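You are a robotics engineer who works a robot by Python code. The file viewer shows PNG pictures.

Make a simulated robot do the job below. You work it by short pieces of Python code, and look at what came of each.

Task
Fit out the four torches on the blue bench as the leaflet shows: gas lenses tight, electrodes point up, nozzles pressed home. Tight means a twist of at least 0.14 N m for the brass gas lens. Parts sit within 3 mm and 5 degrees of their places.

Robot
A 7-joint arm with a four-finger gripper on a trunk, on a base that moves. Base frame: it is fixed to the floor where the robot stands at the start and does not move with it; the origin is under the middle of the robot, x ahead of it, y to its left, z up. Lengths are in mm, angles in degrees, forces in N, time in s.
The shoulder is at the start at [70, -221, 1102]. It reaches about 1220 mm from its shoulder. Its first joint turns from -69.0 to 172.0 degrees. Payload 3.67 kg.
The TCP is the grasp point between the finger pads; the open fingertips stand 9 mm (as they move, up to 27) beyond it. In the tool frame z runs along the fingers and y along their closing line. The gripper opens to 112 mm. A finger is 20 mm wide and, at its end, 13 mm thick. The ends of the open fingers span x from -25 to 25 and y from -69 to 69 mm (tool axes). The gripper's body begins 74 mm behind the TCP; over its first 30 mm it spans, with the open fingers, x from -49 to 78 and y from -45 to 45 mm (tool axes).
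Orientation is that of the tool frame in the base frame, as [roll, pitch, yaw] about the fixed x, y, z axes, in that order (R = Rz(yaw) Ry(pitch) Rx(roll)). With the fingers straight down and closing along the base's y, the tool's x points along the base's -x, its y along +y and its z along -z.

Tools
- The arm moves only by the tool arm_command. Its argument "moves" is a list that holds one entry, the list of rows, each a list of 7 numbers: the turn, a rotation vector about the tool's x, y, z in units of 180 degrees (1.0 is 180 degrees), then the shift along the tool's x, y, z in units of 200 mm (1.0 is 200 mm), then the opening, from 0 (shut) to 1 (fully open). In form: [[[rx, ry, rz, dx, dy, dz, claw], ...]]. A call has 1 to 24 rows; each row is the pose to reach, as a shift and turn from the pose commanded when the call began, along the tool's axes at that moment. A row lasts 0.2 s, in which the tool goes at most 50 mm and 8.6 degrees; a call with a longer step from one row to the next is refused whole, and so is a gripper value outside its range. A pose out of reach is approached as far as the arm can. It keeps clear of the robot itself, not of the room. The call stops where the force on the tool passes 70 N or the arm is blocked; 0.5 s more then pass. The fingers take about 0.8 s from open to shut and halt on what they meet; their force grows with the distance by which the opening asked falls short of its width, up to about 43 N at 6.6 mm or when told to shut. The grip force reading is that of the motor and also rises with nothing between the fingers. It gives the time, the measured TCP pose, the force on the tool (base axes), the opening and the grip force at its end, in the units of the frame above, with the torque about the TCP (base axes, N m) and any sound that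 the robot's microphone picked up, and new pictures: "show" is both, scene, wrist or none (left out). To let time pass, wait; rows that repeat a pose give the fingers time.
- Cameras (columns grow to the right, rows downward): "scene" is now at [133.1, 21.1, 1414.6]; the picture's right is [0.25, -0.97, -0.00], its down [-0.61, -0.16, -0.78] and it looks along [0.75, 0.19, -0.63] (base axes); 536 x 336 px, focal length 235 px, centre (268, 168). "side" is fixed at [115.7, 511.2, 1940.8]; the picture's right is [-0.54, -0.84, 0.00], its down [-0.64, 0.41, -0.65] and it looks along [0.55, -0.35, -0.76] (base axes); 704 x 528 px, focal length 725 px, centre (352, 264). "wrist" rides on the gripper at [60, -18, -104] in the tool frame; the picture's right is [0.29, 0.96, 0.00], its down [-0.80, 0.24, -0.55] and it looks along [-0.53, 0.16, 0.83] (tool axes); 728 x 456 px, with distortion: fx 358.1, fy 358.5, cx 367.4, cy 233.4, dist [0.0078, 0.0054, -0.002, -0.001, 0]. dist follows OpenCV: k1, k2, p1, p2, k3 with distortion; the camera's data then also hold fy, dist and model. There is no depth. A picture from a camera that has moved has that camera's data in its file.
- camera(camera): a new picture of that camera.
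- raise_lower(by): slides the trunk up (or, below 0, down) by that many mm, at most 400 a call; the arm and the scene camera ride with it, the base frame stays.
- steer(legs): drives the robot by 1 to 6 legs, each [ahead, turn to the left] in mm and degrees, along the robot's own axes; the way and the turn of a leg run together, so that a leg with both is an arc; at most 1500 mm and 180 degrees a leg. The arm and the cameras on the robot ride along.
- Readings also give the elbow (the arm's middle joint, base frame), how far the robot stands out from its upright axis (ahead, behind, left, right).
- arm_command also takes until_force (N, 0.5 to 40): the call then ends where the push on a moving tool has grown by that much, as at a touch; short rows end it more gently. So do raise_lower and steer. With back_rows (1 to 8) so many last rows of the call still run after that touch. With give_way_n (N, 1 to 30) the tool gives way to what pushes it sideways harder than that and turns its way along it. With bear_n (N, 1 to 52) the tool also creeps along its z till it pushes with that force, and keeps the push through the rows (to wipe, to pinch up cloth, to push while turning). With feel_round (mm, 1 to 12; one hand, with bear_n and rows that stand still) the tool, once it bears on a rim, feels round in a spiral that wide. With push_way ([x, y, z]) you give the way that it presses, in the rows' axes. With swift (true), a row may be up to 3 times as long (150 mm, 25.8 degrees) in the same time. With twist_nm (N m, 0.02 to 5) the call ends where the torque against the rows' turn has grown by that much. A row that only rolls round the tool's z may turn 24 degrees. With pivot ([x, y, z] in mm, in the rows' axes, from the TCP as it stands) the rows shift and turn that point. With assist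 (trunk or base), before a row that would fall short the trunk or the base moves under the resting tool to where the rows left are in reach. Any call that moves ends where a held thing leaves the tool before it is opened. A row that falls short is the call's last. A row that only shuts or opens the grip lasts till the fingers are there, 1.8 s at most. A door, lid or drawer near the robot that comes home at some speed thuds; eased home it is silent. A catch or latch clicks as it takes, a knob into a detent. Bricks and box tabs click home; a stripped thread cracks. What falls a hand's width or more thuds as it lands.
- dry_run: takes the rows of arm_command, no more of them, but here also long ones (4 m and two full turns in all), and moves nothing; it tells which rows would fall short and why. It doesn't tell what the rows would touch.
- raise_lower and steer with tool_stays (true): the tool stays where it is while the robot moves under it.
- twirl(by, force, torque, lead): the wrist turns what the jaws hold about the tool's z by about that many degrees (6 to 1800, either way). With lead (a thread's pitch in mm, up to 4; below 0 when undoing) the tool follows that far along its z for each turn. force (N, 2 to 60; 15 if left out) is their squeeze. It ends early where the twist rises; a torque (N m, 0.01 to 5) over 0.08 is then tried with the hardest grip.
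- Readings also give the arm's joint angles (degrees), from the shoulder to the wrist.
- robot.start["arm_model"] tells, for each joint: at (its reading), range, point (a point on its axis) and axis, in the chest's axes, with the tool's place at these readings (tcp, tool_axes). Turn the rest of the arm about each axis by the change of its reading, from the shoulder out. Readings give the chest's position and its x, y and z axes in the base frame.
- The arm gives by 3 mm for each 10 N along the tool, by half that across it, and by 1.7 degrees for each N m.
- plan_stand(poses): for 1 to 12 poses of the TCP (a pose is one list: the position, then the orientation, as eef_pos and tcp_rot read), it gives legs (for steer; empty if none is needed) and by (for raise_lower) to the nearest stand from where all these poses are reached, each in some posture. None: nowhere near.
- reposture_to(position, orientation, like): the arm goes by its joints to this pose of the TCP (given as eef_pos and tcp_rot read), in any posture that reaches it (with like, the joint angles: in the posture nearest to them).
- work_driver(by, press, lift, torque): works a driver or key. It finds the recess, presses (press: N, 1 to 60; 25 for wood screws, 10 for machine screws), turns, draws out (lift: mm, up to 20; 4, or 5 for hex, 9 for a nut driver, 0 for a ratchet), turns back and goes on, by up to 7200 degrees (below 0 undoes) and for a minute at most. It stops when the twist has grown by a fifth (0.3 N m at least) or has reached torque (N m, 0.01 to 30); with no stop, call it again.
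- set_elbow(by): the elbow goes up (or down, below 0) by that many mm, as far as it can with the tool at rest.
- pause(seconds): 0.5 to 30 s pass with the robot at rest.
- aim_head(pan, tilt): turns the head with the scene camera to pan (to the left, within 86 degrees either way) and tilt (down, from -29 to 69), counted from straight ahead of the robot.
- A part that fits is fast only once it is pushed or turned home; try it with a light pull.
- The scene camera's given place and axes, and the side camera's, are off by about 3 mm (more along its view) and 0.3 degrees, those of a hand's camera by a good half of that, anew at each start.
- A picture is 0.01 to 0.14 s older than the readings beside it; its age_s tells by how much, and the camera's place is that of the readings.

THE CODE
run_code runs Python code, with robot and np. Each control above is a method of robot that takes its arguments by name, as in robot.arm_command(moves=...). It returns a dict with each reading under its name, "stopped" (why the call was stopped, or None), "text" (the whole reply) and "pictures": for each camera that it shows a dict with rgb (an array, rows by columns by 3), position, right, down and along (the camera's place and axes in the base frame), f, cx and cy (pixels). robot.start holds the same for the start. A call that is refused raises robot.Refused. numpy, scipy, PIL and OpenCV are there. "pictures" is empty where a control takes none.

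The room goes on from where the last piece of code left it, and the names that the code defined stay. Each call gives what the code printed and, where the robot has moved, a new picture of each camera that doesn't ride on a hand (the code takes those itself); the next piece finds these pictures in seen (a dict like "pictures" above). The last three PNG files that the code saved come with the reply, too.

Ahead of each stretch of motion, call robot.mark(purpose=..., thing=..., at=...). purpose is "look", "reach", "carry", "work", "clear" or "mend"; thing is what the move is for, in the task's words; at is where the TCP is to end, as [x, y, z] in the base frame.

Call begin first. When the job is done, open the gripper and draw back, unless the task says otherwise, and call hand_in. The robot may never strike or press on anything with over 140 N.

Request:
begin()

```text
The code runs in /workdir/runs/start0.
clock: 0.0
eef_pos: [635.7, -29.0, 1166.0]
tcp_rot: [-180.0, 0.1, -180.0]
contact_force: [0.0, -0.2, -0.1]
wrist_torque: [0.0, 0.03, 0.0]
width: 112.0
grasp_force: 0.0
joint angles: [165.9, -3.2, 19.5, 105.9, -2.0, -59.8, 20.7]
elbow: [228.8, -178.7, 1596.8]
trunk travel left (down, up): [-550.0, 290.0]
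robot x, y, heading: [0.4, -3.9, -0.1]
stands out: [699.0, 280.0, 300.0, 300.0]
chest position: [-0.3, 0.7, 1102.5]
chest axes: [[1.0, 0.0, -0.0001], [0.0, 1.0, 0.0002], [0.0001, -0.0002, 1.0]]
head pan, tilt: [14.4, 39.1]
at 0 s; pictures: scene, side
```

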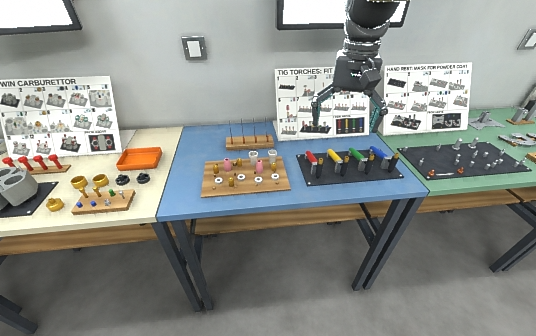

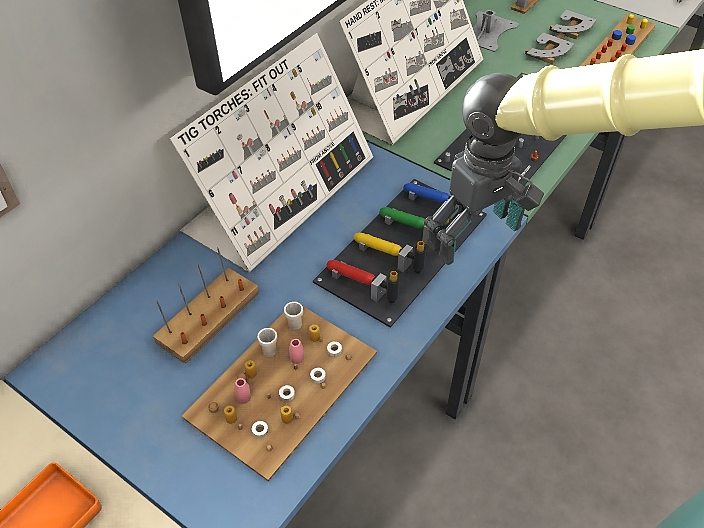

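```python
import numpy as np, cv2, json
from PIL import Image
print(robot.start.keys())
for k,v in robot.start.items():
    if k!='pictures': print(k, v)
for k,p in robot.start['pictures'].items():
    print(k,{a:b for a,b in p.items() if a!='rgb'})
def save(name,rgb,box=None,s=1):
    im=Image.fromarray(rgb)
    if box: im=im.crop(box)
    im=im.resize((int(im.width*s),int(im.height*s)),Image.BICUBIC)
    im.save(name)
w=robot.camera(camera='wrist')
print(w['text'])
print({a:b for a,b in w['pictures']['wrist'].items() if a!='rgb'})
save('w.png',w['pictures']['wrist']['rgb'],None,2)
sd=robot.start['pictures']['side']
save('a.png',sd['rgb'],(160,20,400,280),5)
save('b.png',sd['rgb'],(140,170,500,490),4)
```

```text
dict_keys(['stopped', 'text', 'clock', 'eef_pos', 'tcp_rot', 'contact_force', 'wrist_torque', 'width', 'grasp_force', 'joint angles', 'elbow', 'trunk travel left (down, up)', 'robot x, y, heading', 'stands out', 'chest position', 'chest axes', 'head pan, tilt', 'pictures', 'arm_model'])
stopped None
text clock: 0.0
eef_pos: [635.7, -29.0, 1166.0]
tcp_rot: [-180.0, 0.1, -180.0]
contact_force: [0.0, -0.2, -0.1]
wrist_torque: [0.0, 0.03, 0.0]
width: 112.0
grasp_force: 0.0
joint angles: [165.9, -3.2, 19.5, 105.9, -2.0, -59.8, 20.7]
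elbow: [228.8, -178.7, 1596.8]
trunk travel left (down, up): [-550.0, 290.0]
robot x, y, heading: [0.4, -3.9, -0.1]
stands out: [699.0, 280.0, 300.0, 300.0]
chest position: [-0.3, 0.7, 1102.5]
chest axes: [[1.0, 0.0, -0.0001], [0.0, 1.0, 0.0002], [0.0001, -0.0002, 1.0]]
head pan, tilt: [14.4, 39.1]
clock 0.0
eef_pos [635.7, -29.0, 1166.0]
tcp_rot [-180.0, 0.1, -180.0]
contact_force [0.0, -0.2, -0.1]
wrist_torque [0.0, 0.03, 0.0]
width 112.0
grasp_force 0.0
joint angles [165.9, -3.2, 19.5, 105.9, -2.0, -59.8, 20.7]
elbow [228.8, -178.7, 1596.8]
trunk travel left (down, up) [-550.0, 290.0]
robot x, y, heading [0.4, -3.9, -0.1]
stands out [699.0, 280.0, 300.0, 300.0]
chest position [-0.3, 0.7, 1102.5]
chest axes [[1.0, 0.0, -0.0001], [0.0, 1.0, 0.0002], [0.0001, -0.0002, 1.0]]
head pan, tilt [14.4, 39.1]
arm_model {'at': [165.91, -3.19, 19.55, 105.86, -2.02, -59.83, 20.73], 'range': [[-66.0, 170.0], [-23.0, 147.0], [-147.0, 147.0], [2.0, 144.0], [-164.0, 164.0], [-115.0, 115.0], [-172.0, 172.0]], 'point': [[69.9, -136.0, 0.1], [69.9, -221.3, 0.1], [107.7, -212.6, 151.2], [229.4, -180.0, 494.7], [371.2, -127.7, 449.1], [635.1, -27.8, 285.0], [635.1, -27.8, 230.0]], 'axis': [[0.0, -1.0, 0.0002], [0.97, 0.0, -0.2433], [0.2429, 0.0559, 0.9684], [-0.3373, 0.9409, 0.0303], [0.8085, 0.306, -0.5026], [0.3541, -0.9352, 0.0003], [0.0001, -0.0002, -1.0]], 'slides': [False, False, False, False, False, False, False], 'tcp': [635.2, -27.9, 63.5], 'tool_axes': [[-1.0, -0.0001, -0.0001], [-0.0001, 1.0, -0.0002], [0.0001, -0.0002, -1.0]]}
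scene {'position': array([ 133.1,   21.1, 1414.6]), 'right': array([ 2.493e-01, -9.684e-01, -2.000e-04]), 'down': array([-0.6103, -0.1569, -0.7765]), 'along': array([ 0.7519,  0.1937, -0.6301]), 'f': 235.3, 'cx': 268.0, 'cy': 168.0, 'age_s': 0.124}
wrist {'position': array([ 574.9,  -44.6, 1268.7]), 'right': array([-2.880e-01,  9.576e-01, -5.000e-04]), 'down': array([0.7973, 0.2401, 0.5538]), 'along': array([ 0.5305,  0.1592, -0.8327]), 'f': 358.1, 'cx': 367.4, 'cy': 233.4, 'fy': 358.5, 'dist': array([ 0.0078,  0.0054, -0.002 , -0.001 ,  0.    ]), 'model': 'radial', 'age_s': 0.103}
side {'position': array([ 115.7,  511.2, 1940.8]), 'right': array([-0.5372, -0.8435,  0.    ]), 'down': array([-0.639 ,  0.4069, -0.6528]), 'along': array([ 0.5506, -0.3507, -0.7575]), 'f': 725.3, 'cx': 352.0, 'cy': 264.0, 'age_s': 0.107}
taken
{'position': array([ 574.9,  -44.6, 1268.7]), 'right': array([-2.880e-01,  9.576e-01, -5.000e-04]), 'down': array([0.7973, 0.2401, 0.5538]), 'along': array([ 0.5305,  0.1592, -0.8327]), 'f': 358.1, 'cx': 367.4, 'cy': 233.4, 'fy': 358.5, 'dist': array([ 0.0078,  0.0054, -0.002 , -0.001 ,  0.    ]), 'model': 'radial', 'age_s': 0.103}
at 0 s; pictures: w.png, a.png, b.png
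```

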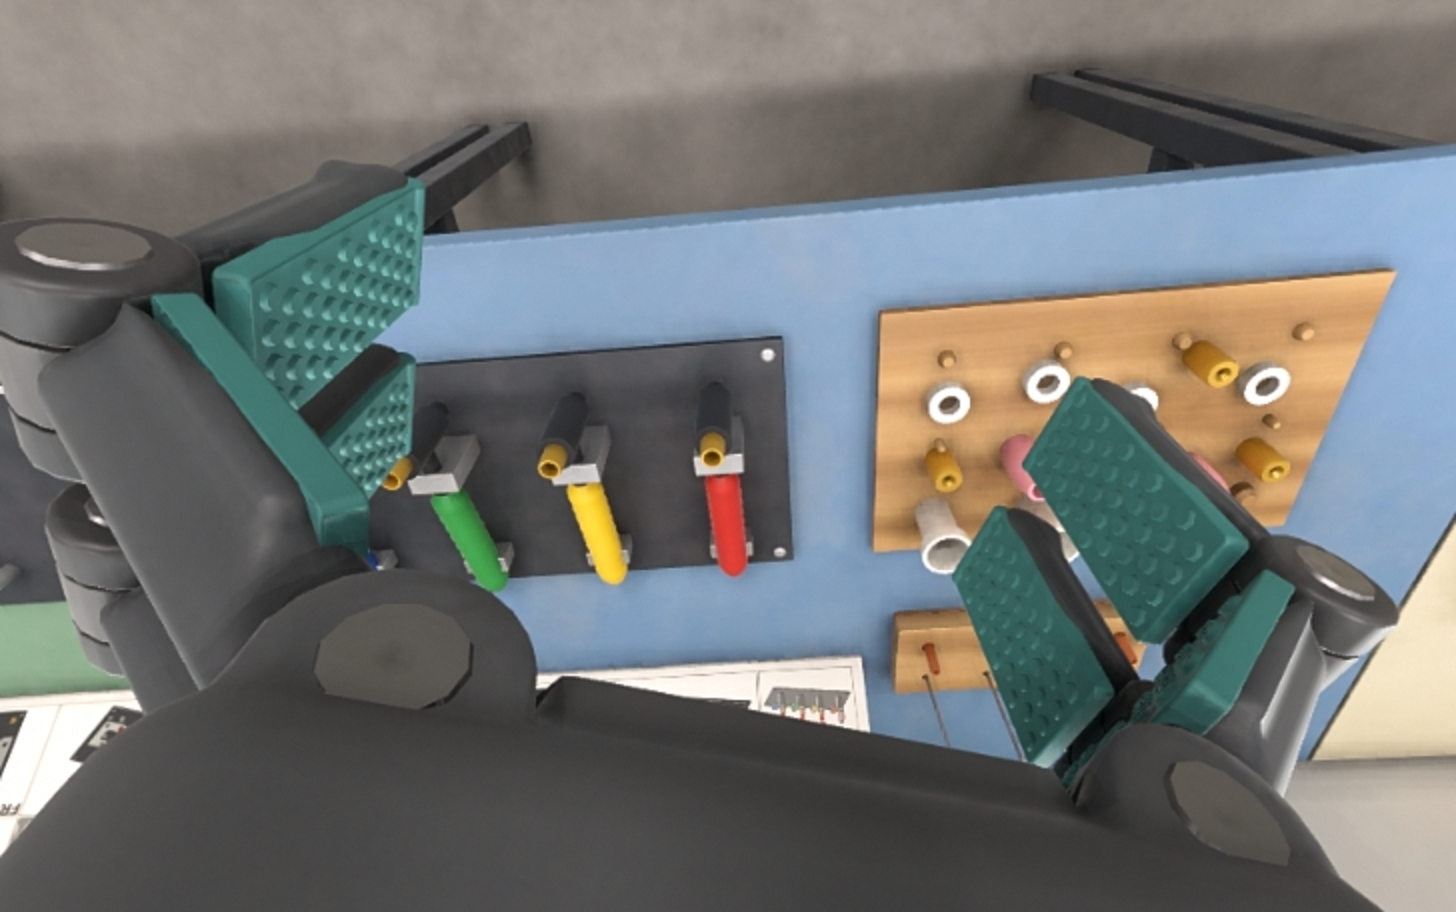

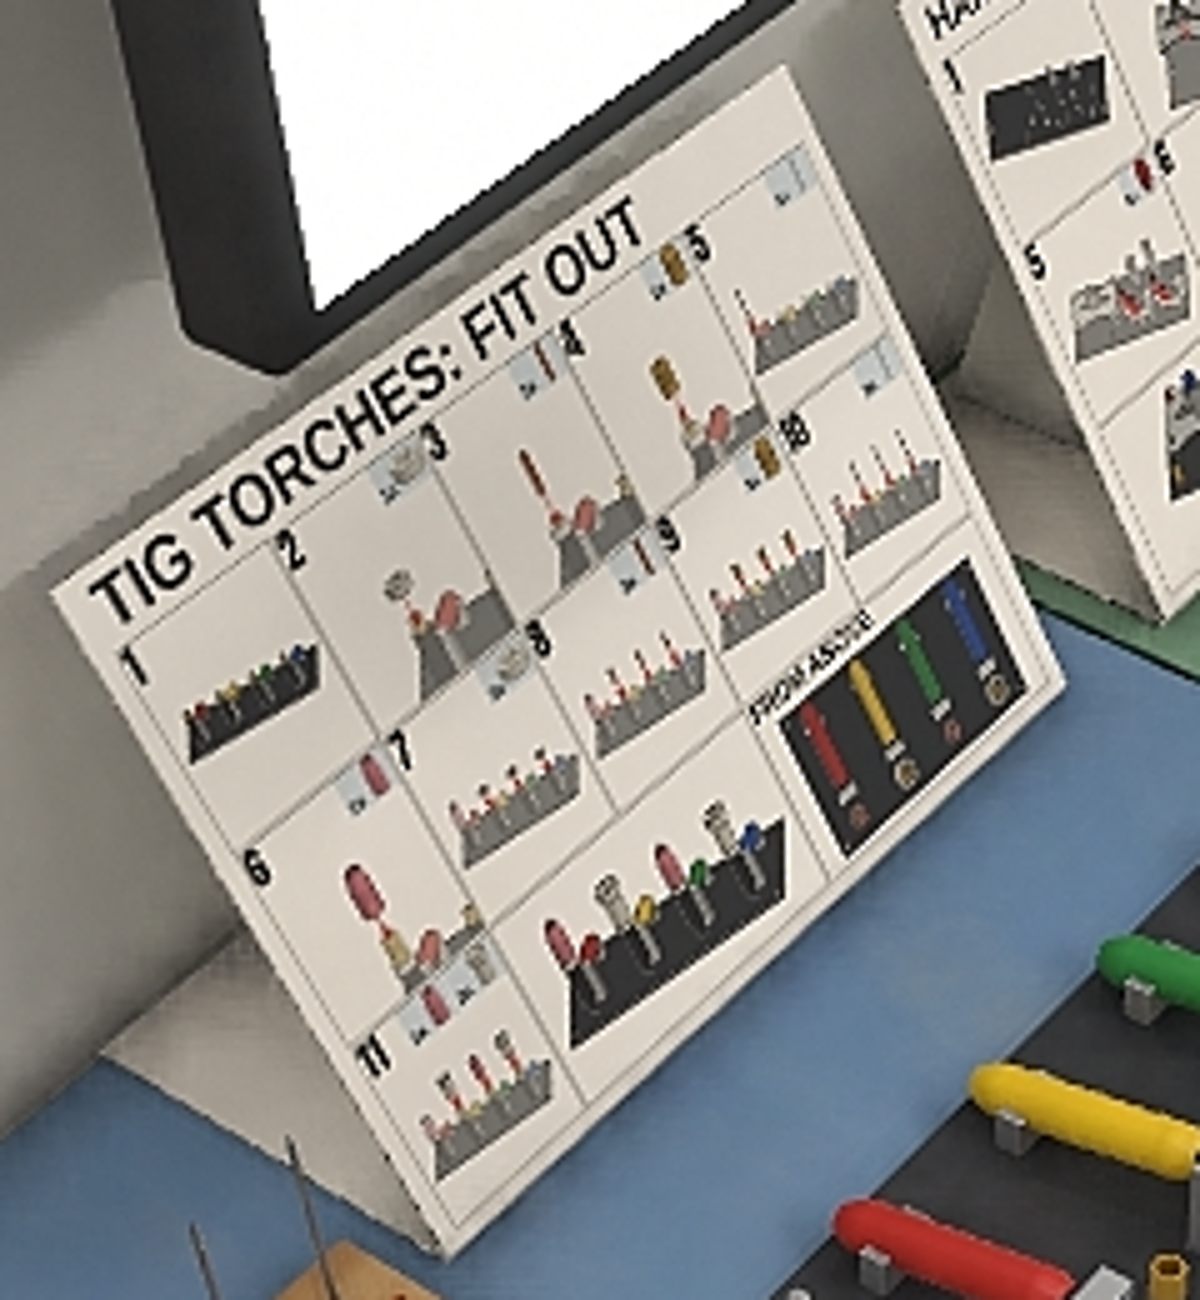

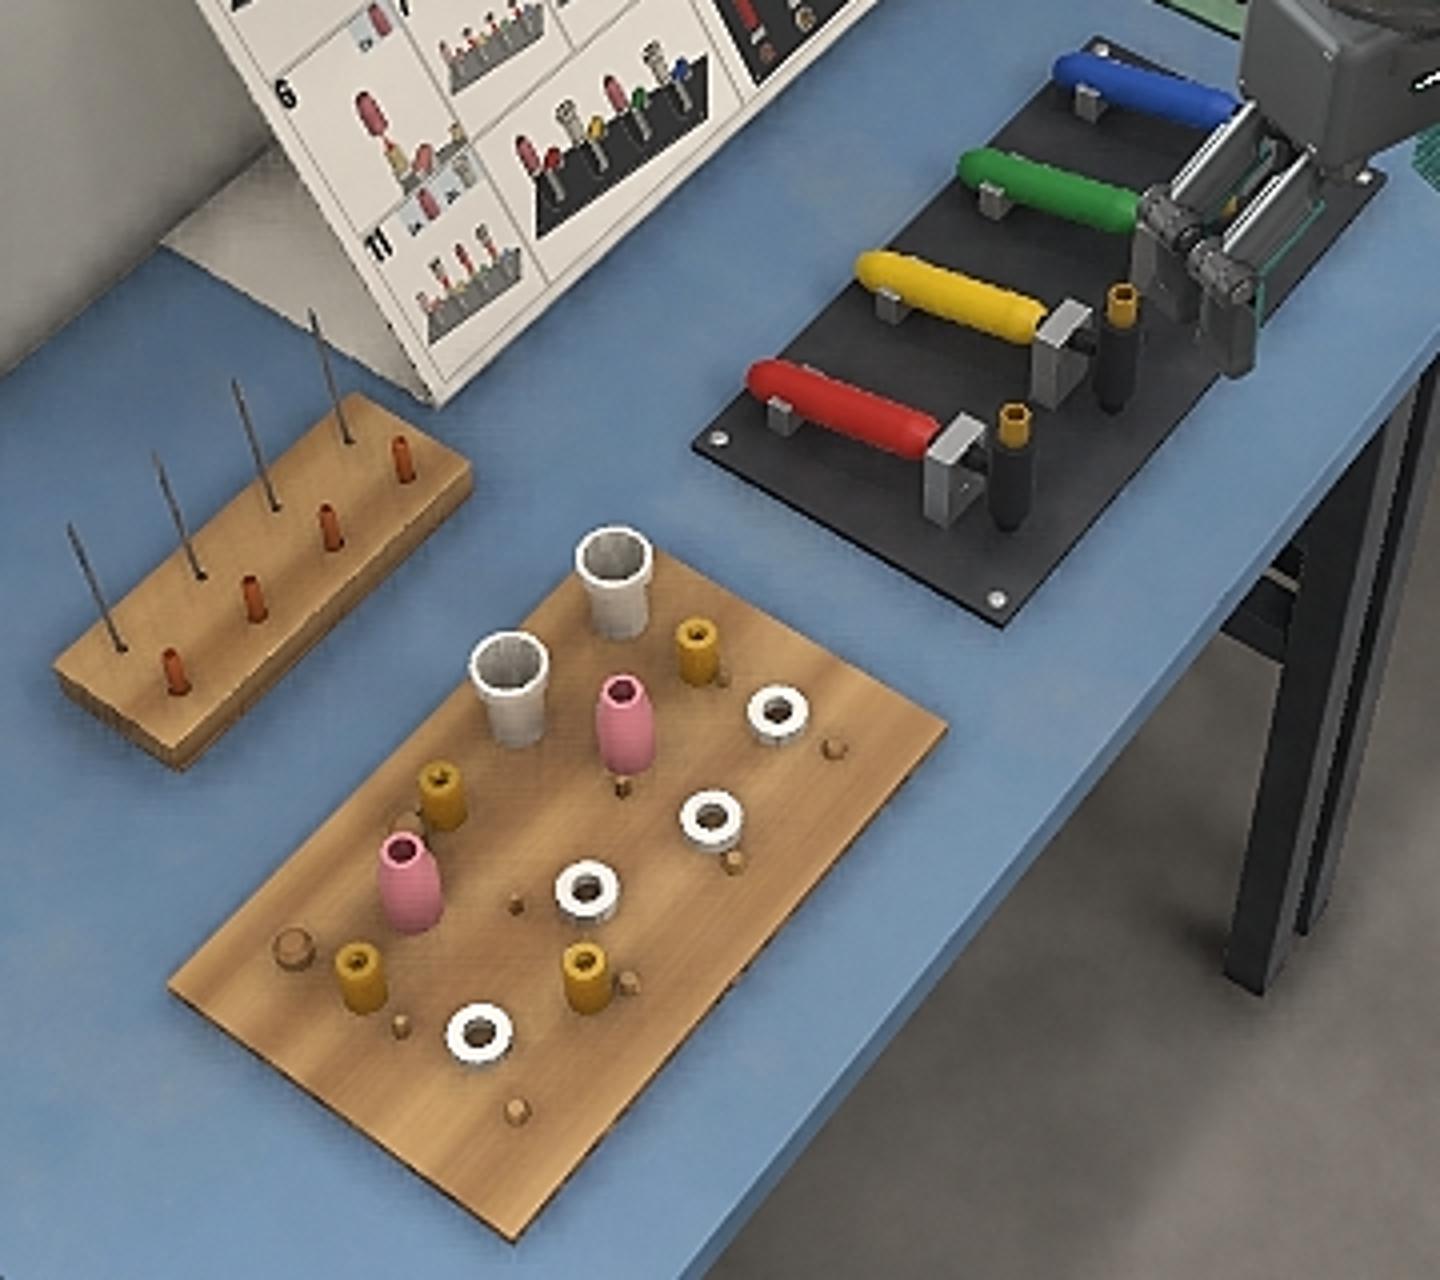

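```python
from scipy.spatial.transform import Rotation as Rot
W0=w['pictures']['wrist']; SD=robot.start['pictures']['side']; SC=robot.start['pictures']['scene']
def camR(c): 
    M=np.array([c['right'],c['down'],c['along']],float)
    U,_,Vt=np.linalg.svd(M); return U@Vt
def Kof(c): return np.array([[c['f'],0,c['cx']],[0,c.get('fy',c['f']),c['cy']],[0,0,1]],float)
def ray(c,uv):
    d=c.get('dist',None)
    p=cv2.undistortPoints(np.array([[uv]],float),Kof(c),None if d is None else np.array(d,float))[0,0]
    v=camR(c).T@np.array([p[0],p[1],1]); return np.array(c['position'],float),v/np.linalg.norm(v)
def proj(c,P):
    P=np.atleast_2d(np.array(P,float)); Q=(P-np.array(c['position']))@camR(c).T
    d=c.get('dist',None)
    uv,_=cv2.projectPoints(Q,np.zeros(3),np.zeros(3),Kof(c),np.zeros(5) if d is None else np.array(d,float))
    return uv[:,0,:].squeeze()
def onz(c,uv,z):
    o,v=ray(c,uv); return o+v*(z-o[2])/v[2]
def tri(obs):
    A=np.zeros((3,3));b=np.zeros(3);rs=[ray(c,uv) for c,uv in obs]
    for o,v in rs:
        M=np.eye(3)-np.outer(v,v);A+=M;b+=M@o
    P=np.linalg.solve(A,b)
    return P,[round(float(np.linalg.norm(np.cross(P-o,v))),2) for o,v in rs]
np.set_printoptions(precision=2,suppress=True,linewidth=160)
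B=lambda x,y:(140+x/4-.5,170+y/4-.5)
Wp=lambda x,y:(x/2-.5,y/2-.5)
pts={'redtop':(B(1015,412),Wp(712,453)),'yeltop':(B(1123,292),Wp(550,465)),'screw1':(B(997,599),Wp(767,355)),'screw2':(B(719,438),Wp(780,552)),
'boardc1':(B(947,724),Wp(880,311)),'boardc2':(B(513,1238),Wp(1395,269)),'ring1':(B(778,710),Wp(949,403)),'ring2':(B(711,817),Wp(1047,381)),'ring4':(B(479,1032),Wp(1267,385)),
'lens1':(B(697,634),Wp(948,480)),'lens2':(B(585,961),Wp(1222,372)),'lens3':(B(358,960),Wp(1276,467)),'white1':(B(614,553),Wp(945,553)),'collet1':(B(400,440),Wp(928,647))}
for k,(a,b) in pts.items(): print(k,*tri([(SD,a),(W0,b)]))
src=np.float32([[160+52/5,20+595/5],[160+785/5,20+65/5],[160+1067/5,20+688/5],[160+447/5,20+1258/5]])-.5
H=cv2.getPerspectiveTransform(src,np.float32([[0,0],[1400,0],[1400,1100],[0,1100]]))
Image.fromarray(cv2.warpPerspective(SD['rgb'],H,(1400,1100),flags=cv2.INTER_LANCZOS4)).save('leaf.png')
save('a.png',SC['rgb'],(180,50,430,220),6)
save('b.png',SD['rgb'],(145,235,270,370),10)
```

```text
redtop [775.73   1.96 950.36] [2.86, 2.86]
yeltop [805.91 -78.8  953.75] [3.09, 3.09]
screw1 [748.57  27.47 863.42] [0.62, 0.62]
screw2 [898.87  86.27 862.03] [2.14, 2.14]
boardc1 [704.01  84.   861.08] [1.52, 1.52]
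boardc2 [597.12 360.39 857.2 ] [1.17, 1.17]
ring1 [745.12 146.85 870.17] [1.76, 1.76]
ring2 [714.59 199.45 867.97] [1.84, 1.84]
ring4 [677.88 331.77 867.71] [1.41, 1.41]
lens1 [788.49 162.4  888.52] [1.51, 1.51]
lens2 [673.39 283.35 886.33] [1.35, 1.35]
lens3 [722.3  361.32 885.63] [2.85, 2.85]
white1 [834.   177.37 906.18] [2.66, 2.66]
collet1 [953.24 224.44 881.95] [10.8, 10.8]
at 0 s; pictures: leaf.png, a.png, b.png
```

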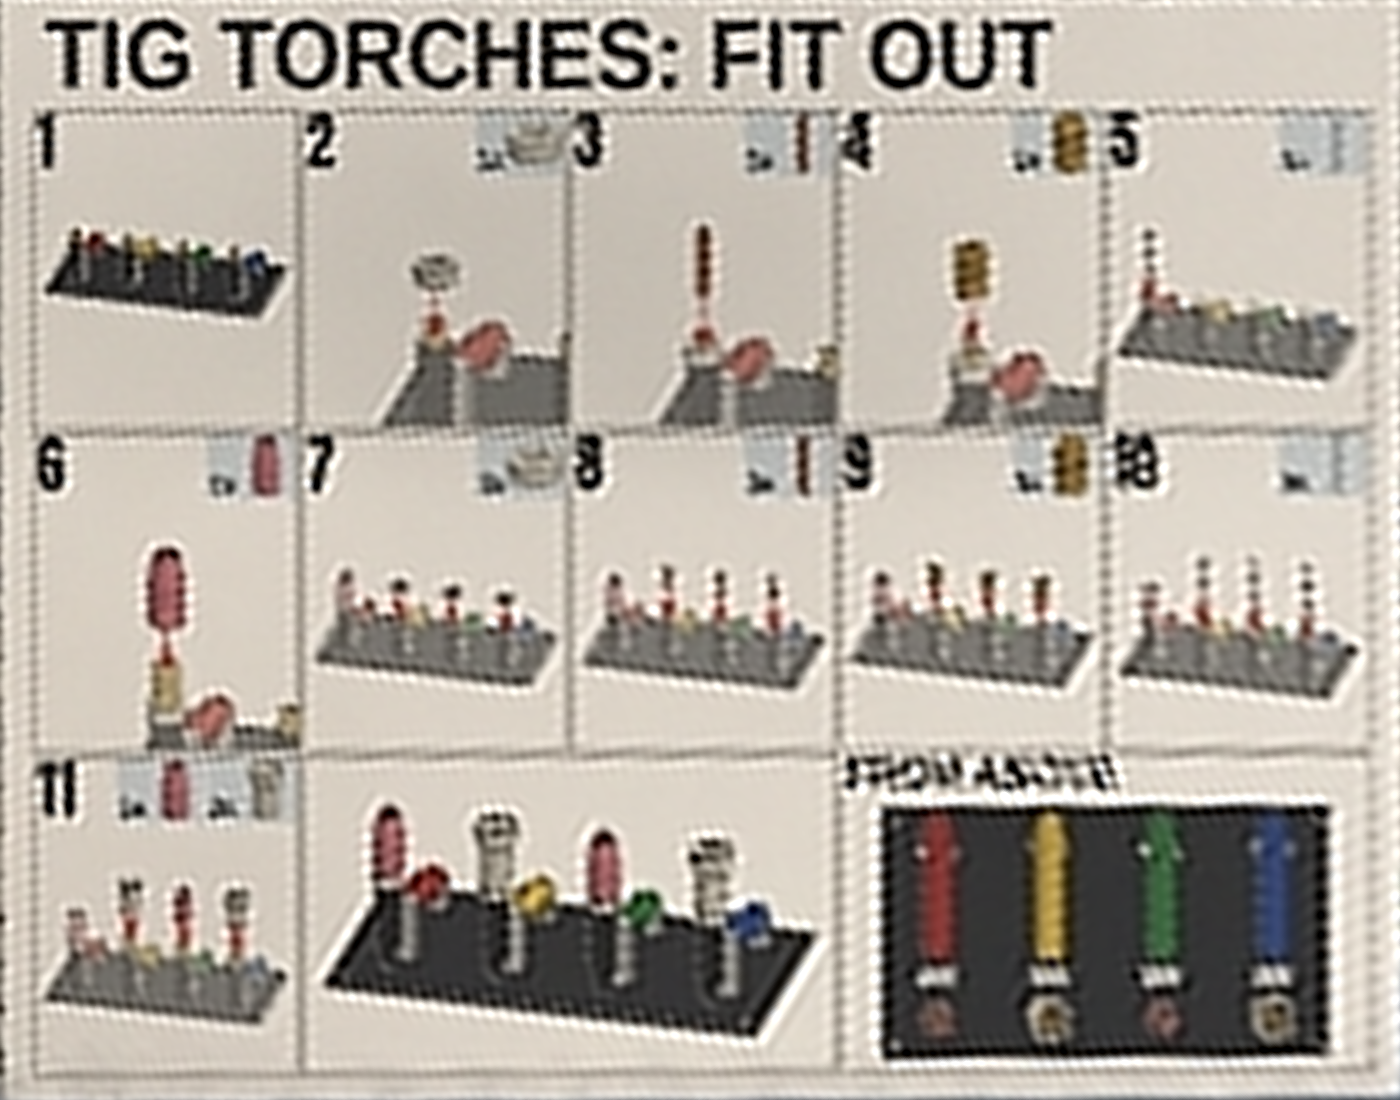

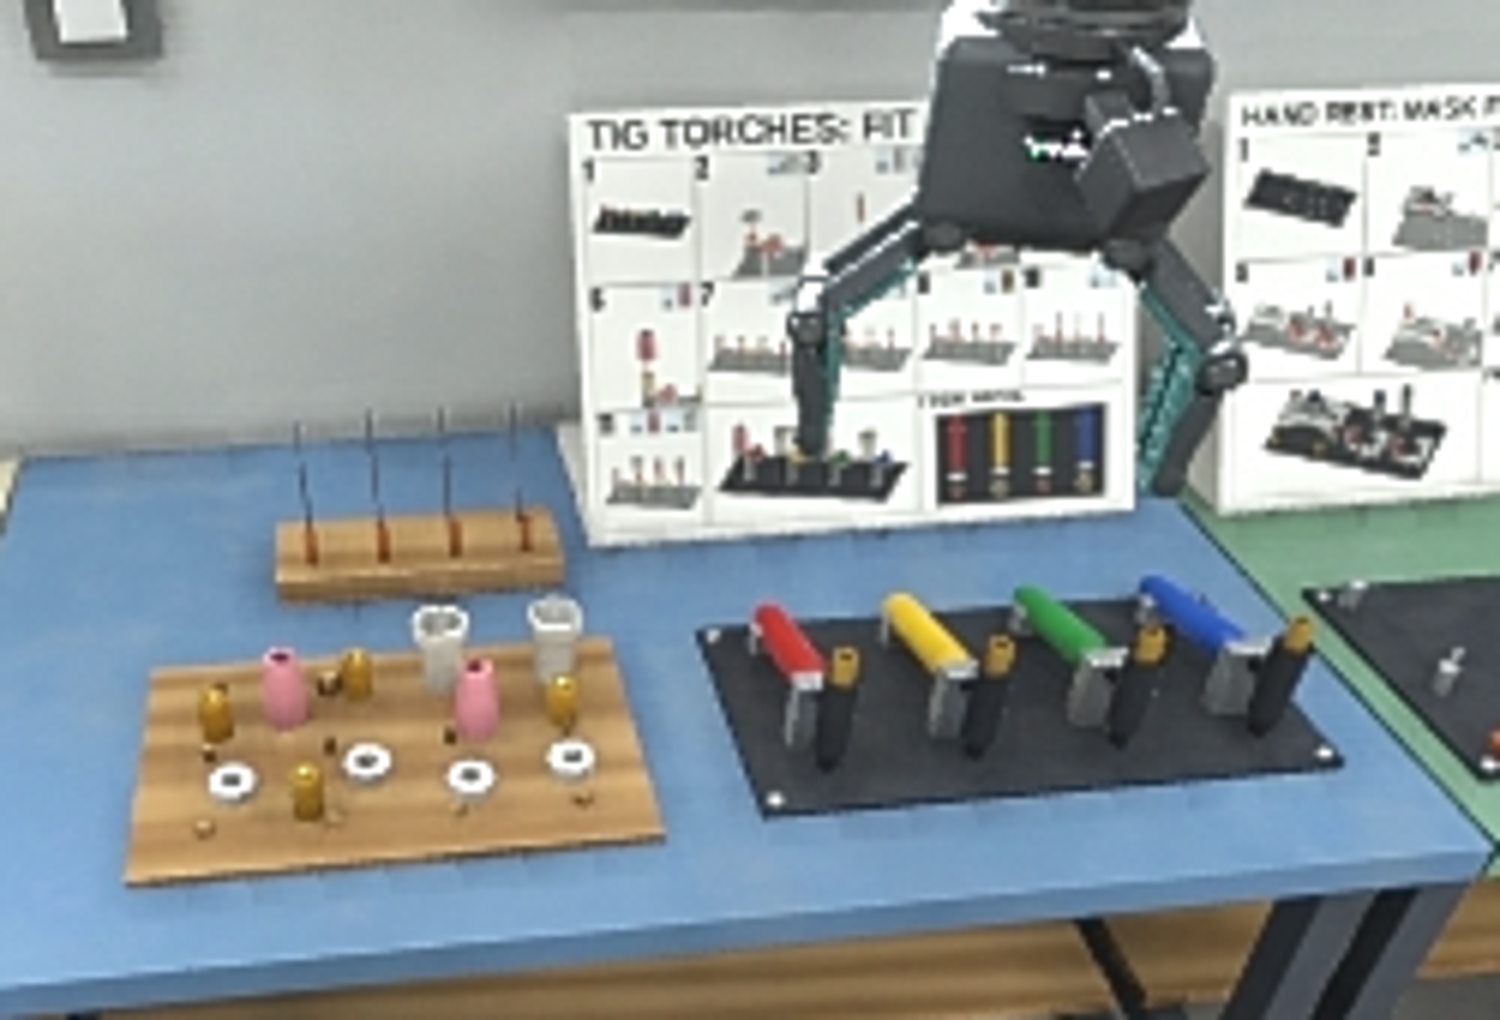

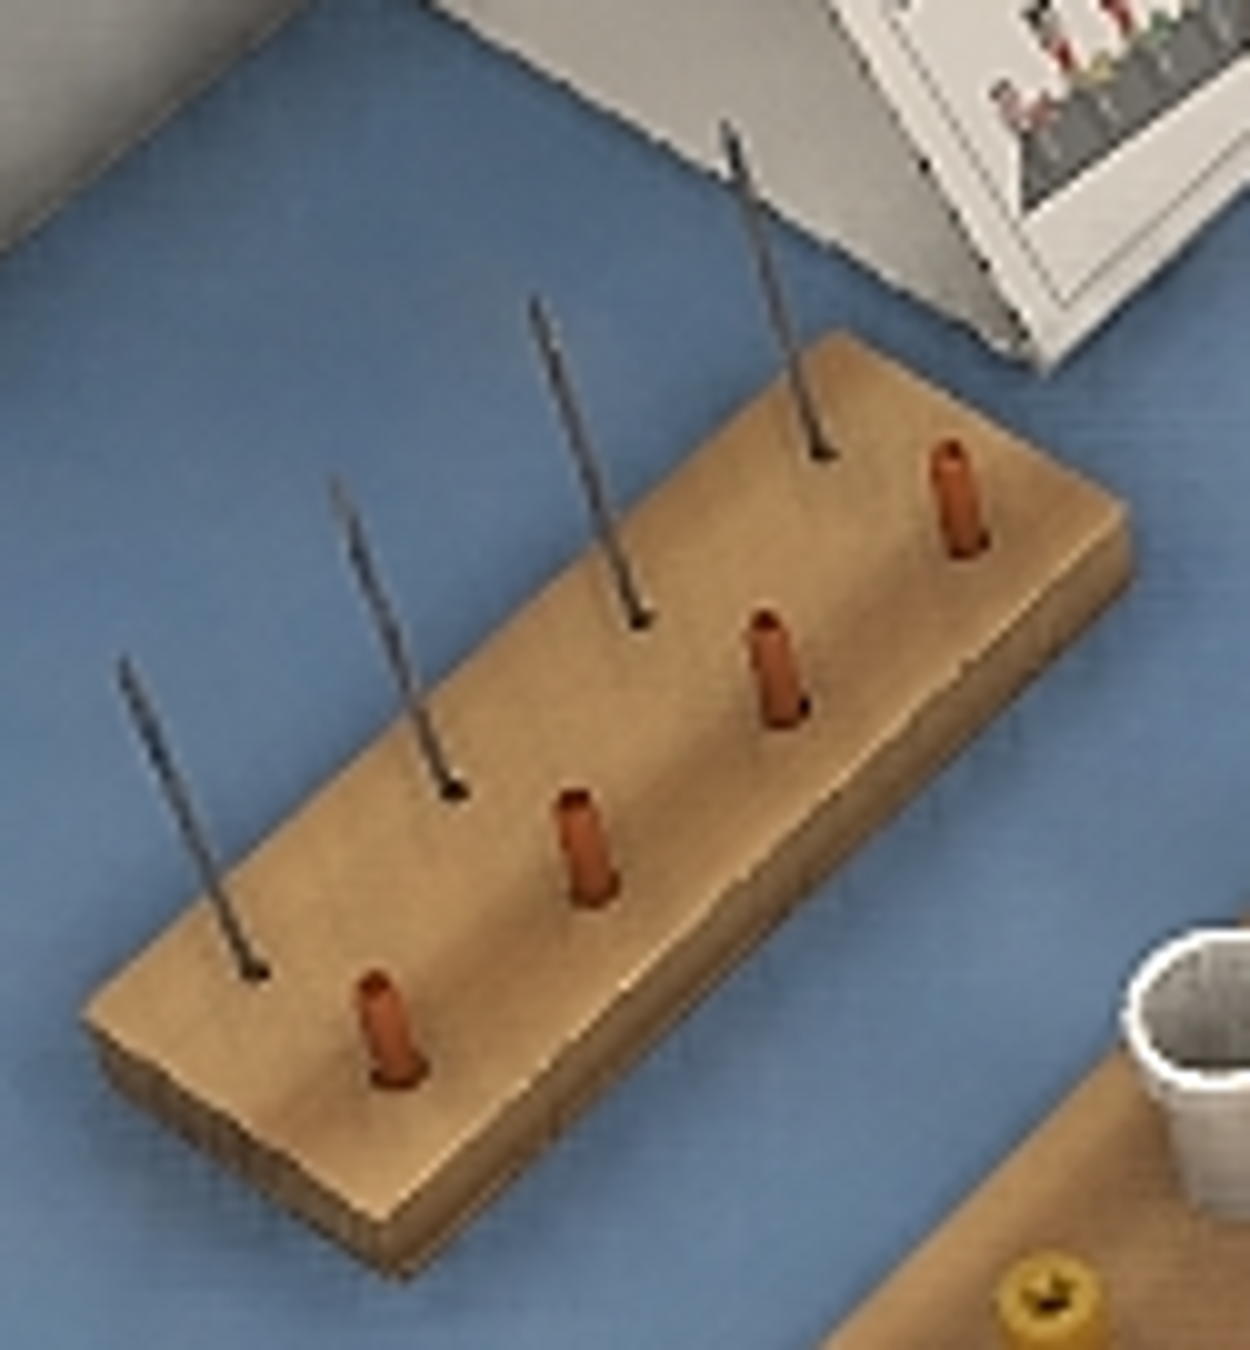

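```python
def pose(r): return np.array(r['eef_pos'],float), Rot.from_euler('xyz',r['tcp_rot'],degrees=True).as_matrix()
p0,R0=pose(robot.start)
print('cam in tool',R0.T@(W0['position']-p0), (camR(W0)@R0))
def ontooly(c,uv,p,R,y):
    o,v=ray(c,uv);o=R.T@(o-p);v=R.T@v
    return o+v*(y-o[1])/v[1]
for nm,y,L in [('Lnear',-56,[(424,183),(418,303),(244,281),(290,405)]),('Lfar',-56,[(414,362),(411,450),(330,440)]),('Rnear',56,[(1083,381),(1025,467),(1248,545),(1150,640)]),('Rfar',56,[(1003,508),(953,578),(1112,690),(1035,765)])]:
    print(nm,[ontooly(W0,Wp(*q),p0,R0,y).round(1) for q in L])
C=lambda x,y:(180+x/6-.5,50+y/6-.5)
E=lambda x,y:(145+x/10-.5,235+y/10-.5)
pp={'e1top':(E(727,122),C(514,400)),'e1bot':(E(822,453),C(519,512)),'e4top':(E(124,655),C(297,422)),'e4bot':(E(254,970),C(309,527)),
'c1top':(E(951,447),C(523,518)),'c1bot':(E(967,543),C(526,548)),'c4top':(E(374,978),C(310,532)),'c4bot':(E(398,1070),C(313,562)),
'blk1':(E(1128,505),C(564,560)),'blk2':(E(383,1222),C(276,580)),'red':(B(1015,412),C(846,654)),'yel':(B(1123,292),C(1002,643)),'scr':(B(997,599),C(776,799)),'scr2':(B(719,438),C(713,636)),
'leafL':((160+447/5-.5,20+1258/5-.5),C(588,547)),'leafTL':((160+52/5-.5,20+595/5-.5),C(569,116))}
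for k,(a,b) in pp.items(): print(k,*tri([(SD,a),(SC,b)]))
for q in [(0,1000),(1490,850),(20,460)]: print(onz(SC,C(*q),853))
for q in [(430,237),(1456,150)]: print(onz(W0,Wp(*q),853))
for q in [(1152,633),(1301,624)]: print(onz(SC,C(*q),950))
print(robot.plan_stand(poses=[[930,400,960,180,0,-159],[870,-240,960,180,0,-159],[680,330,870,180,0,-159],[870,-240,1080,180,0,-159]])['text'])
save('a.png',W0['rgb'],(430,280,600,400),8)
```

```text
cam in tool [  60.62  -15.6  -102.81] [[ 0.29  0.96 -0.  ]
 [-0.8   0.24 -0.55]
 [-0.53  0.16  0.83]]
Lnear [array([ 21.5, -56. ,  18.7]), array([  0.5, -56. ,  18.9]), array([ 22.8, -56. , -31.7]), array([  3.8, -56. , -24.4])]
Lfar [array([-11.1, -56. ,  18.5]), array([-31.8, -56. ,  19.6]), array([ -7.9, -56. , -14.3])]
Rnear [array([25.2, 56. ,  5.7]), array([ 6.5, 56. ,  6.6]), array([ 26.8,  56. , -39. ]), array([  9.1,  56. , -37.7])]
Rfar [array([-2.4, 56. ,  5.6]), array([-22.4,  56. ,   7.3]), array([ -0.2,  56. , -38.4]), array([-19.8,  56. , -37.1])]
e1top [977.38 248.7  977.79] [2.26, 2.26]
e1bot [969.68 245.23 893.61] [0.17, 0.17]
e4top [928.1  385.92 969.26] [3.28, 3.28]
e4bot [916.36 382.46 892.76] [1.08, 1.08]
c1top [940.32 231.81 910.99] [3.85, 3.85]
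c1bot [940.56 231.23 885.19] [1.94, 1.94]
c4top [890.05 368.53 908.1 ] [2.8, 2.8]
c4bot [888.62 369.03 883.99] [1.83, 1.83]
blk1 [932.15 201.92 885.48] [2.14, 2.14]
blk2 [859.84 384.32 885.2 ] [1.73, 1.73]
red [772.66   7.15 956.8 ] [2.56, 2.56]
yel [805.74 -75.52 955.97] [2.94, 2.94]
scr [743.29  32.49 870.17] [2.27, 2.27]
scr2 [893.58  90.98 869.02] [3.04, 3.04]
leafL [985.22 195.13 865.84] [3.9, 3.9]
leafTL [1125.16  247.34 1120.86] [2.73, 2.73]
[512.66 395.38 853.  ]
[ 817.44 -359.99  853.  ]
[1012.26  674.16  853.  ]
[ 738.7  -178.14  853.  ]
[535.87 344.09 853.  ]
[ 841.32 -155.78  950.  ]
[ 871.41 -238.01  950.  ]
legs: [[0.0, 56.3], [270.4, 0.0], [0.0, -56.3]]
by: 0.0
at 0 s; pictures: scene, side, a.png
```

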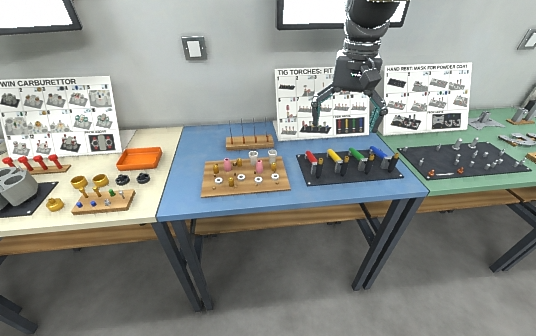

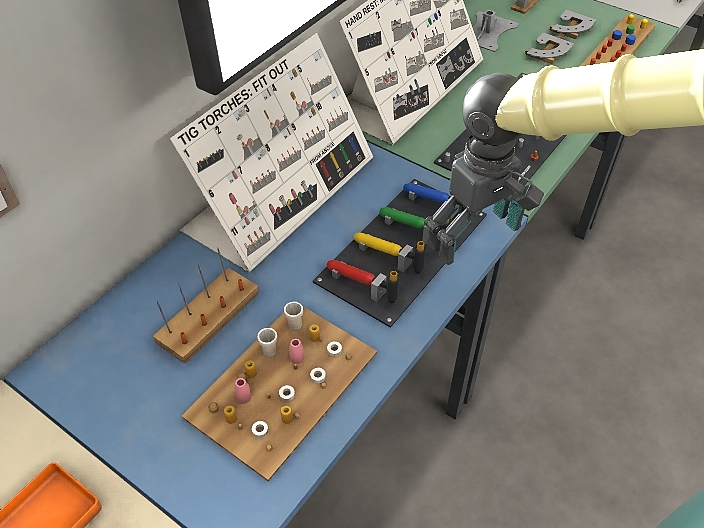

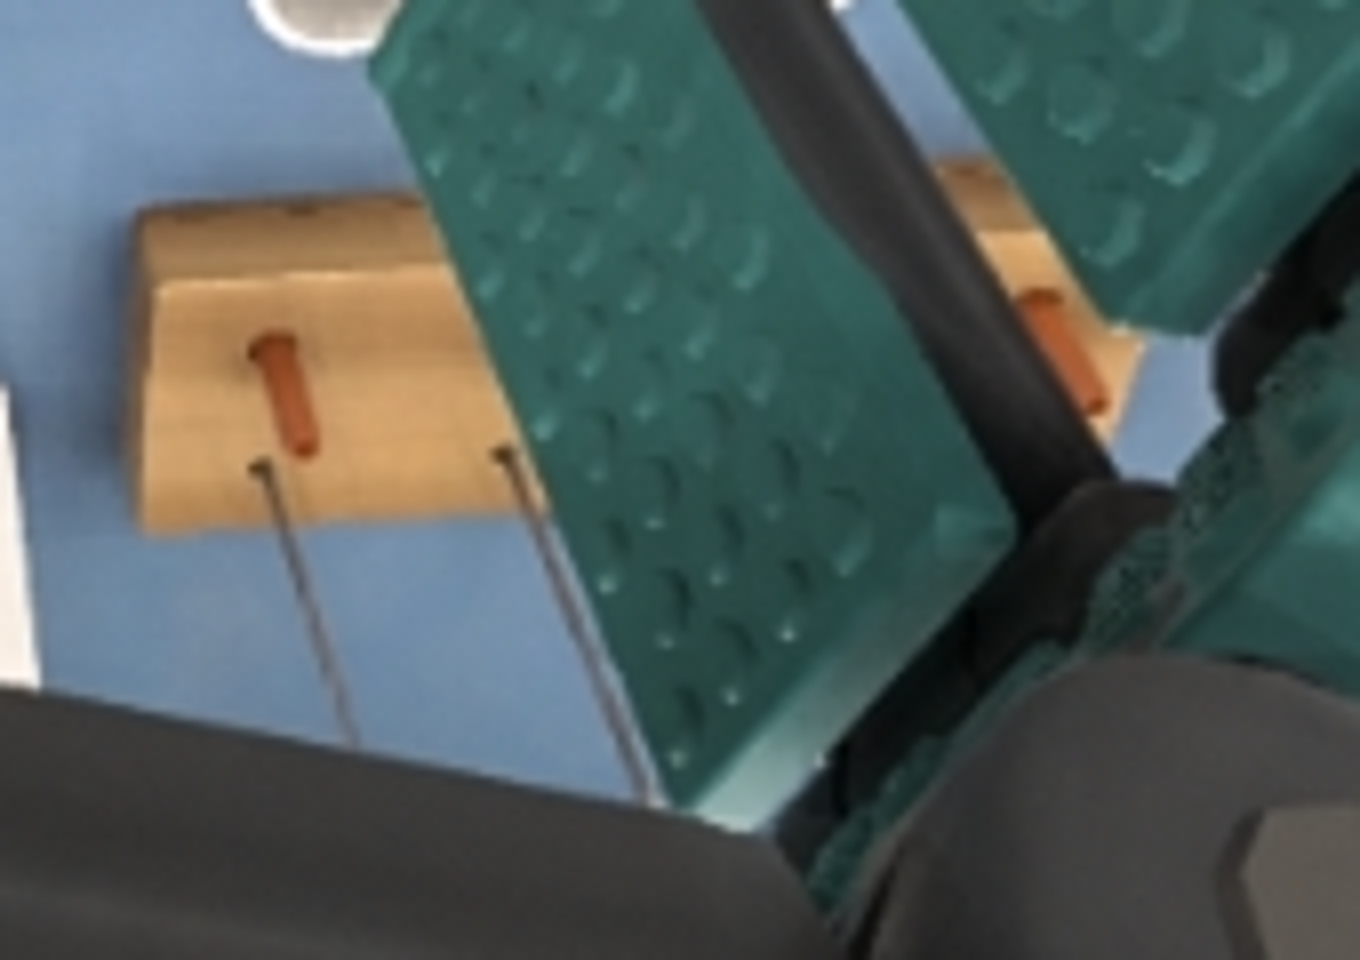

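```python
print('monitor',tri([(SD,(213,93)),(SC,(277,31))]))
robot.mark(purpose='reach',thing='parts board on the blue bench',at=[770,230,1166])
r=robot.steer(legs=[[170,21.2]])
print(r['text'])
LOG=[]
def wrist():
    c=robot.camera(camera='wrist')['pictures']['wrist']; return c
W1=wrist(); SC1=r['pictures']['scene']
p,R=pose(r); print('cam in tool',R.T@(W1['position']-p), (camR(W1)@R))
save('w.png',W1['rgb'],None,2)
save('a.png',SC1['rgb'],(180,30,480,240),5)
```

```text
monitor (array([ 985.88,  206.24, 1282.71]), [5.68, 5.68])
clock: 2.0
eef_pos: [768.2, 233.6, 1163.8]
tcp_rot: [180.0, 0.0, -158.8]
contact_force: [0.1, -0.2, -0.3]
wrist_torque: [-0.01, -0.04, 0.04]
width: 112.0
grasp_force: 0.1
joint angles: [165.9, -3.2, 19.6, 105.9, -2.0, -59.8, 20.7]
elbow: [444.8, -55.4, 1596.6]
trunk travel left (down, up): [-550.0, 290.0]
robot x, y, heading: [166.5, 30.2, 21.1]
stands out: [698.0, 280.0, 300.0, 300.0]
chest position: [165.2, 30.7, 1102.1]
chest axes: [[0.9322, 0.3619, 0.0003], [-0.3619, 0.9322, 0.0004], [-0.0002, -0.0005, 1.0]]
head pan, tilt: [14.4, 39.1]
cam in tool [  58.18  -14.22 -106.3 ] [[ 0.29  0.96 -0.  ]
 [-0.8   0.24 -0.55]
 [-0.53  0.16  0.83]]
at 2 s; pictures: scene, side, w.png, a.png
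```

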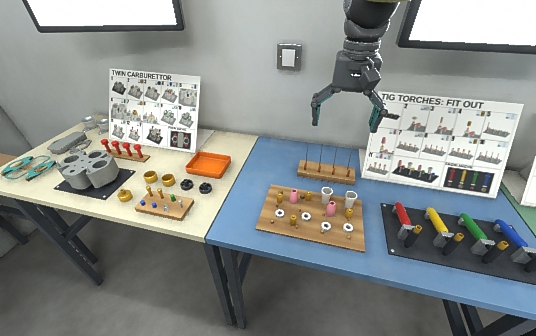

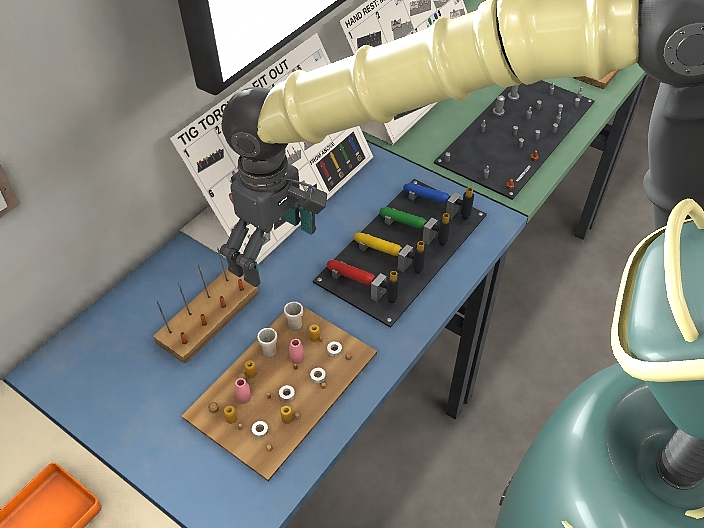

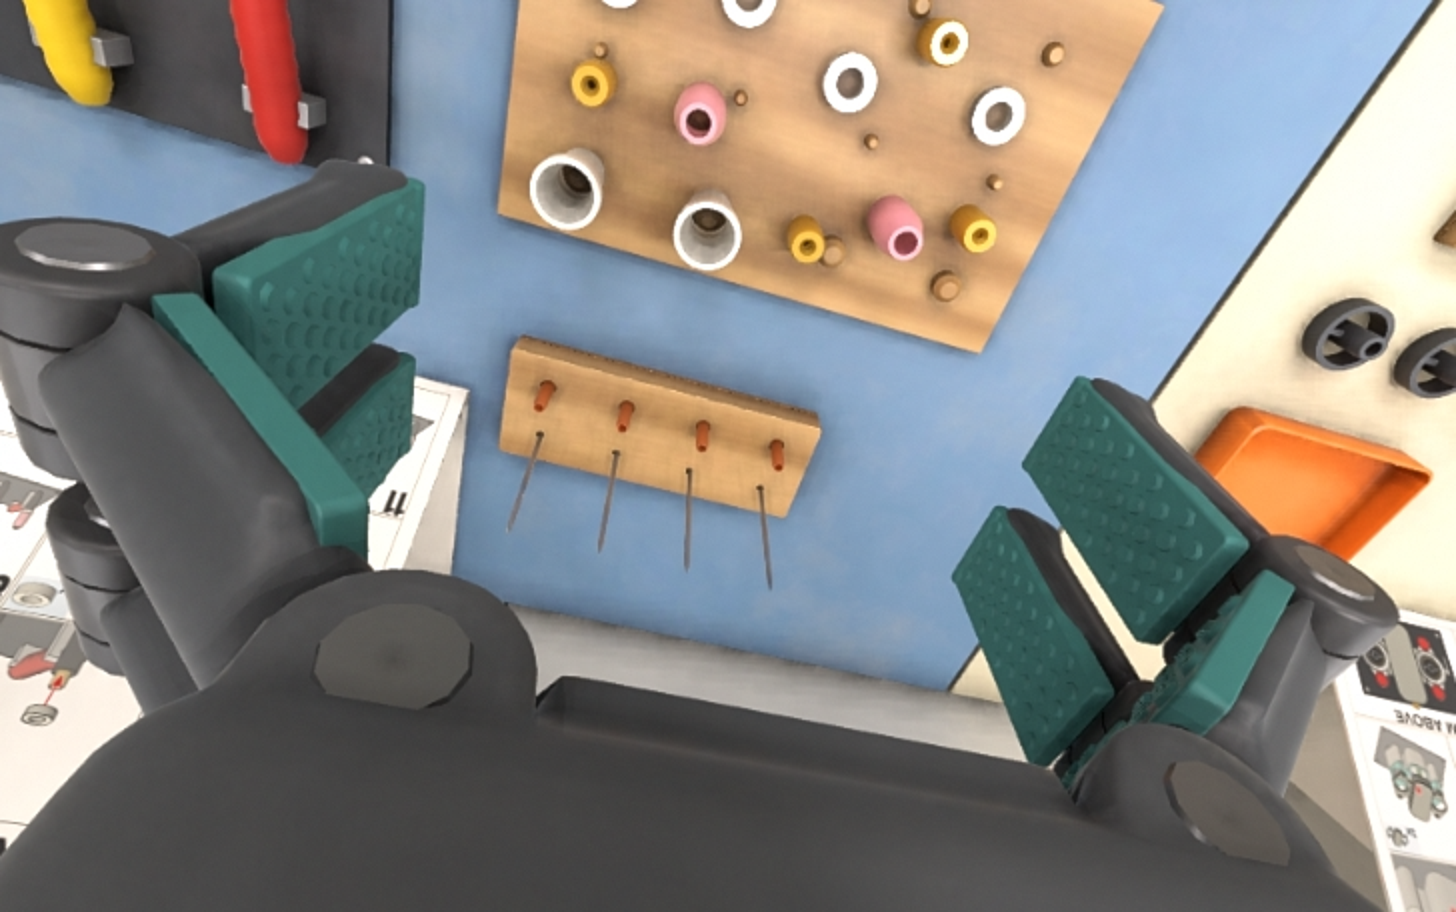

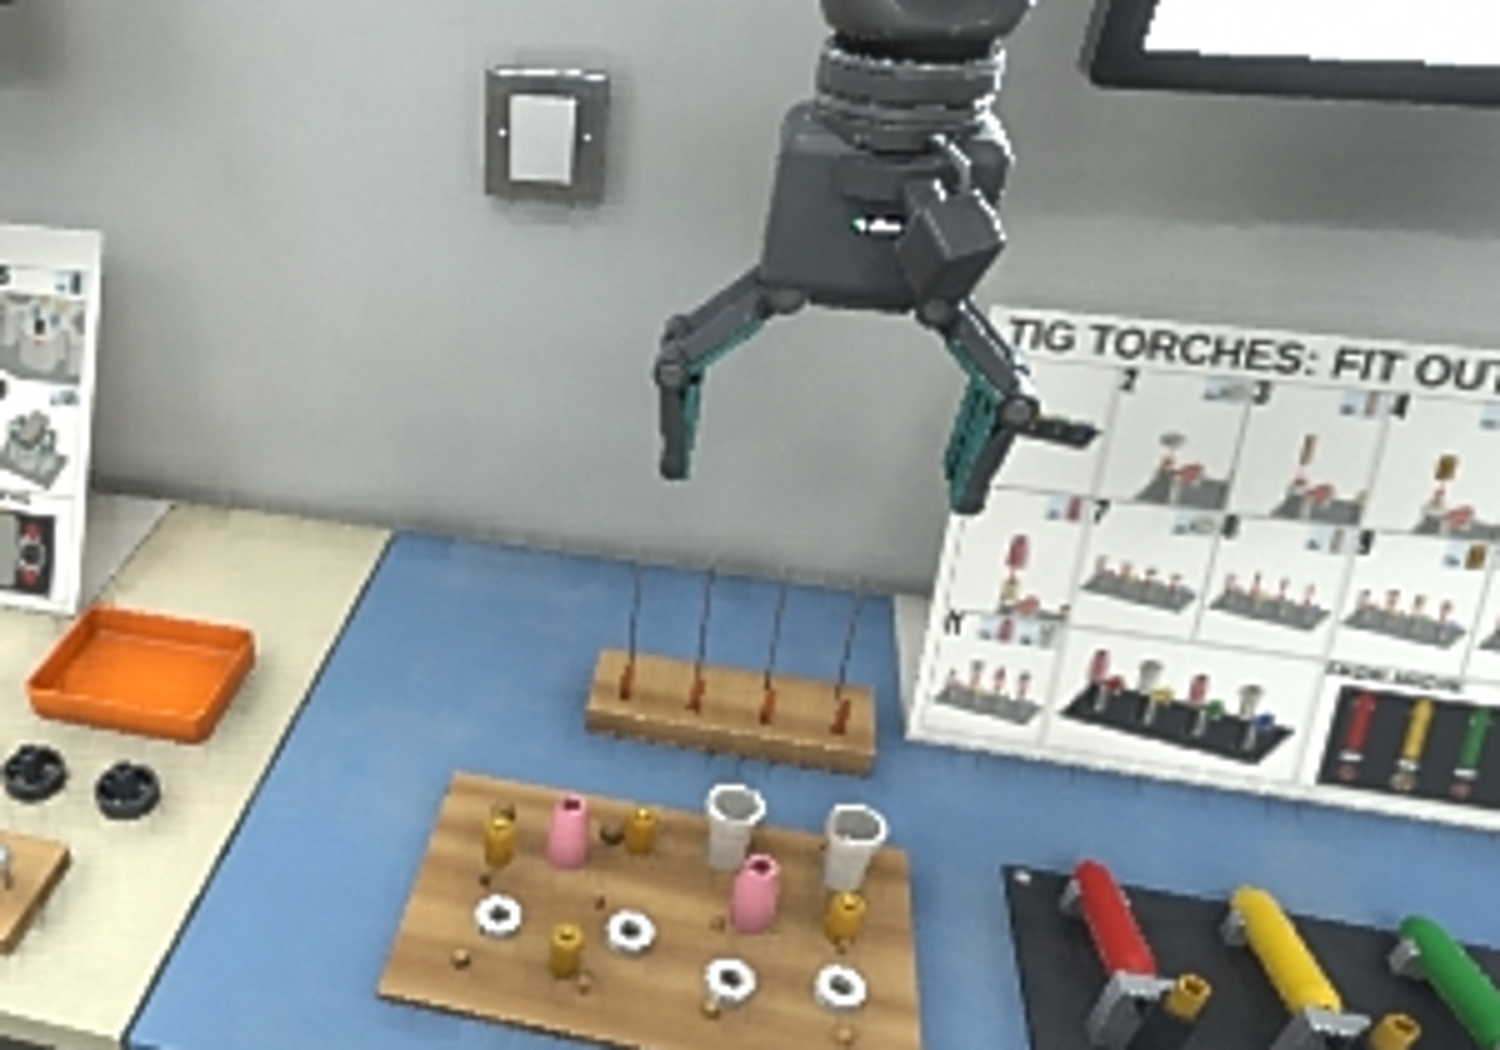

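```python
SD1=seen['side']
save('a.png',SD['rgb'],(160,0,280,120),8)
save('b.png',SC['rgb'],(250,0,330,50),10)
save('c.png',SC1['rgb'],(370,10,450,60),10)
for i in range(3):
    c=wrist(); print(c['position'],c['right'],c['down'],c['along'])
print(robot.camera(camera='wrist').keys())
print(W1['position'],SC1['position'])
AM=robot.start['arm_model']
def fk(r):
    q=np.radians(np.array(r['joint angles'])-np.array(AM['at']))
    T=np.eye(4)
    for a,pt,dq in zip(AM['axis'],AM['point'],q):
        a=np.array(a)/np.linalg.norm(a);Rm=Rot.from_rotvec(a*dq).as_matrix();M=np.eye(4);M[:3,:3]=Rm;M[:3,3]=np.array(pt)-Rm@np.array(pt);T=T@M
    t=T[:3,:3]@np.array(AM['tcp'])+T[:3,3]; Rc=np.array(r['chest axes']).T
    return np.array(r['chest position'])+Rc@t, Rc@T[:3,:3]@np.array(AM['tool_axes']).T
for rr,c in [(robot.start,W0),(r,W1)]:
    p,R=fk(rr); print(p,R.T@(c['position']-p))
```

```text
[ 719.1  199.3 1270.1] [-0.62  0.79  0.  ] [0.66 0.51 0.56] [ 0.44  0.34 -0.83]
[ 719.1  199.3 1270.1] [-0.62  0.79  0.  ] [0.66 0.51 0.56] [ 0.44  0.34 -0.83]
[ 719.1  199.3 1270.1] [-0.62  0.79  0.  ] [0.66 0.51 0.56] [ 0.44  0.34 -0.83]
dict_keys(['stopped', 'text', 'taken', 'pictures'])
[ 719.1  199.3 1270.1] [ 282.    98.4 1414.7]
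[ 634.87  -27.63 1165.48] [  60.    -17.   -103.19]
[ 766.9   234.88 1165.36] [  57.47  -15.75 -104.75]
at 2 s; pictures: a.png, b.png, c.png
```

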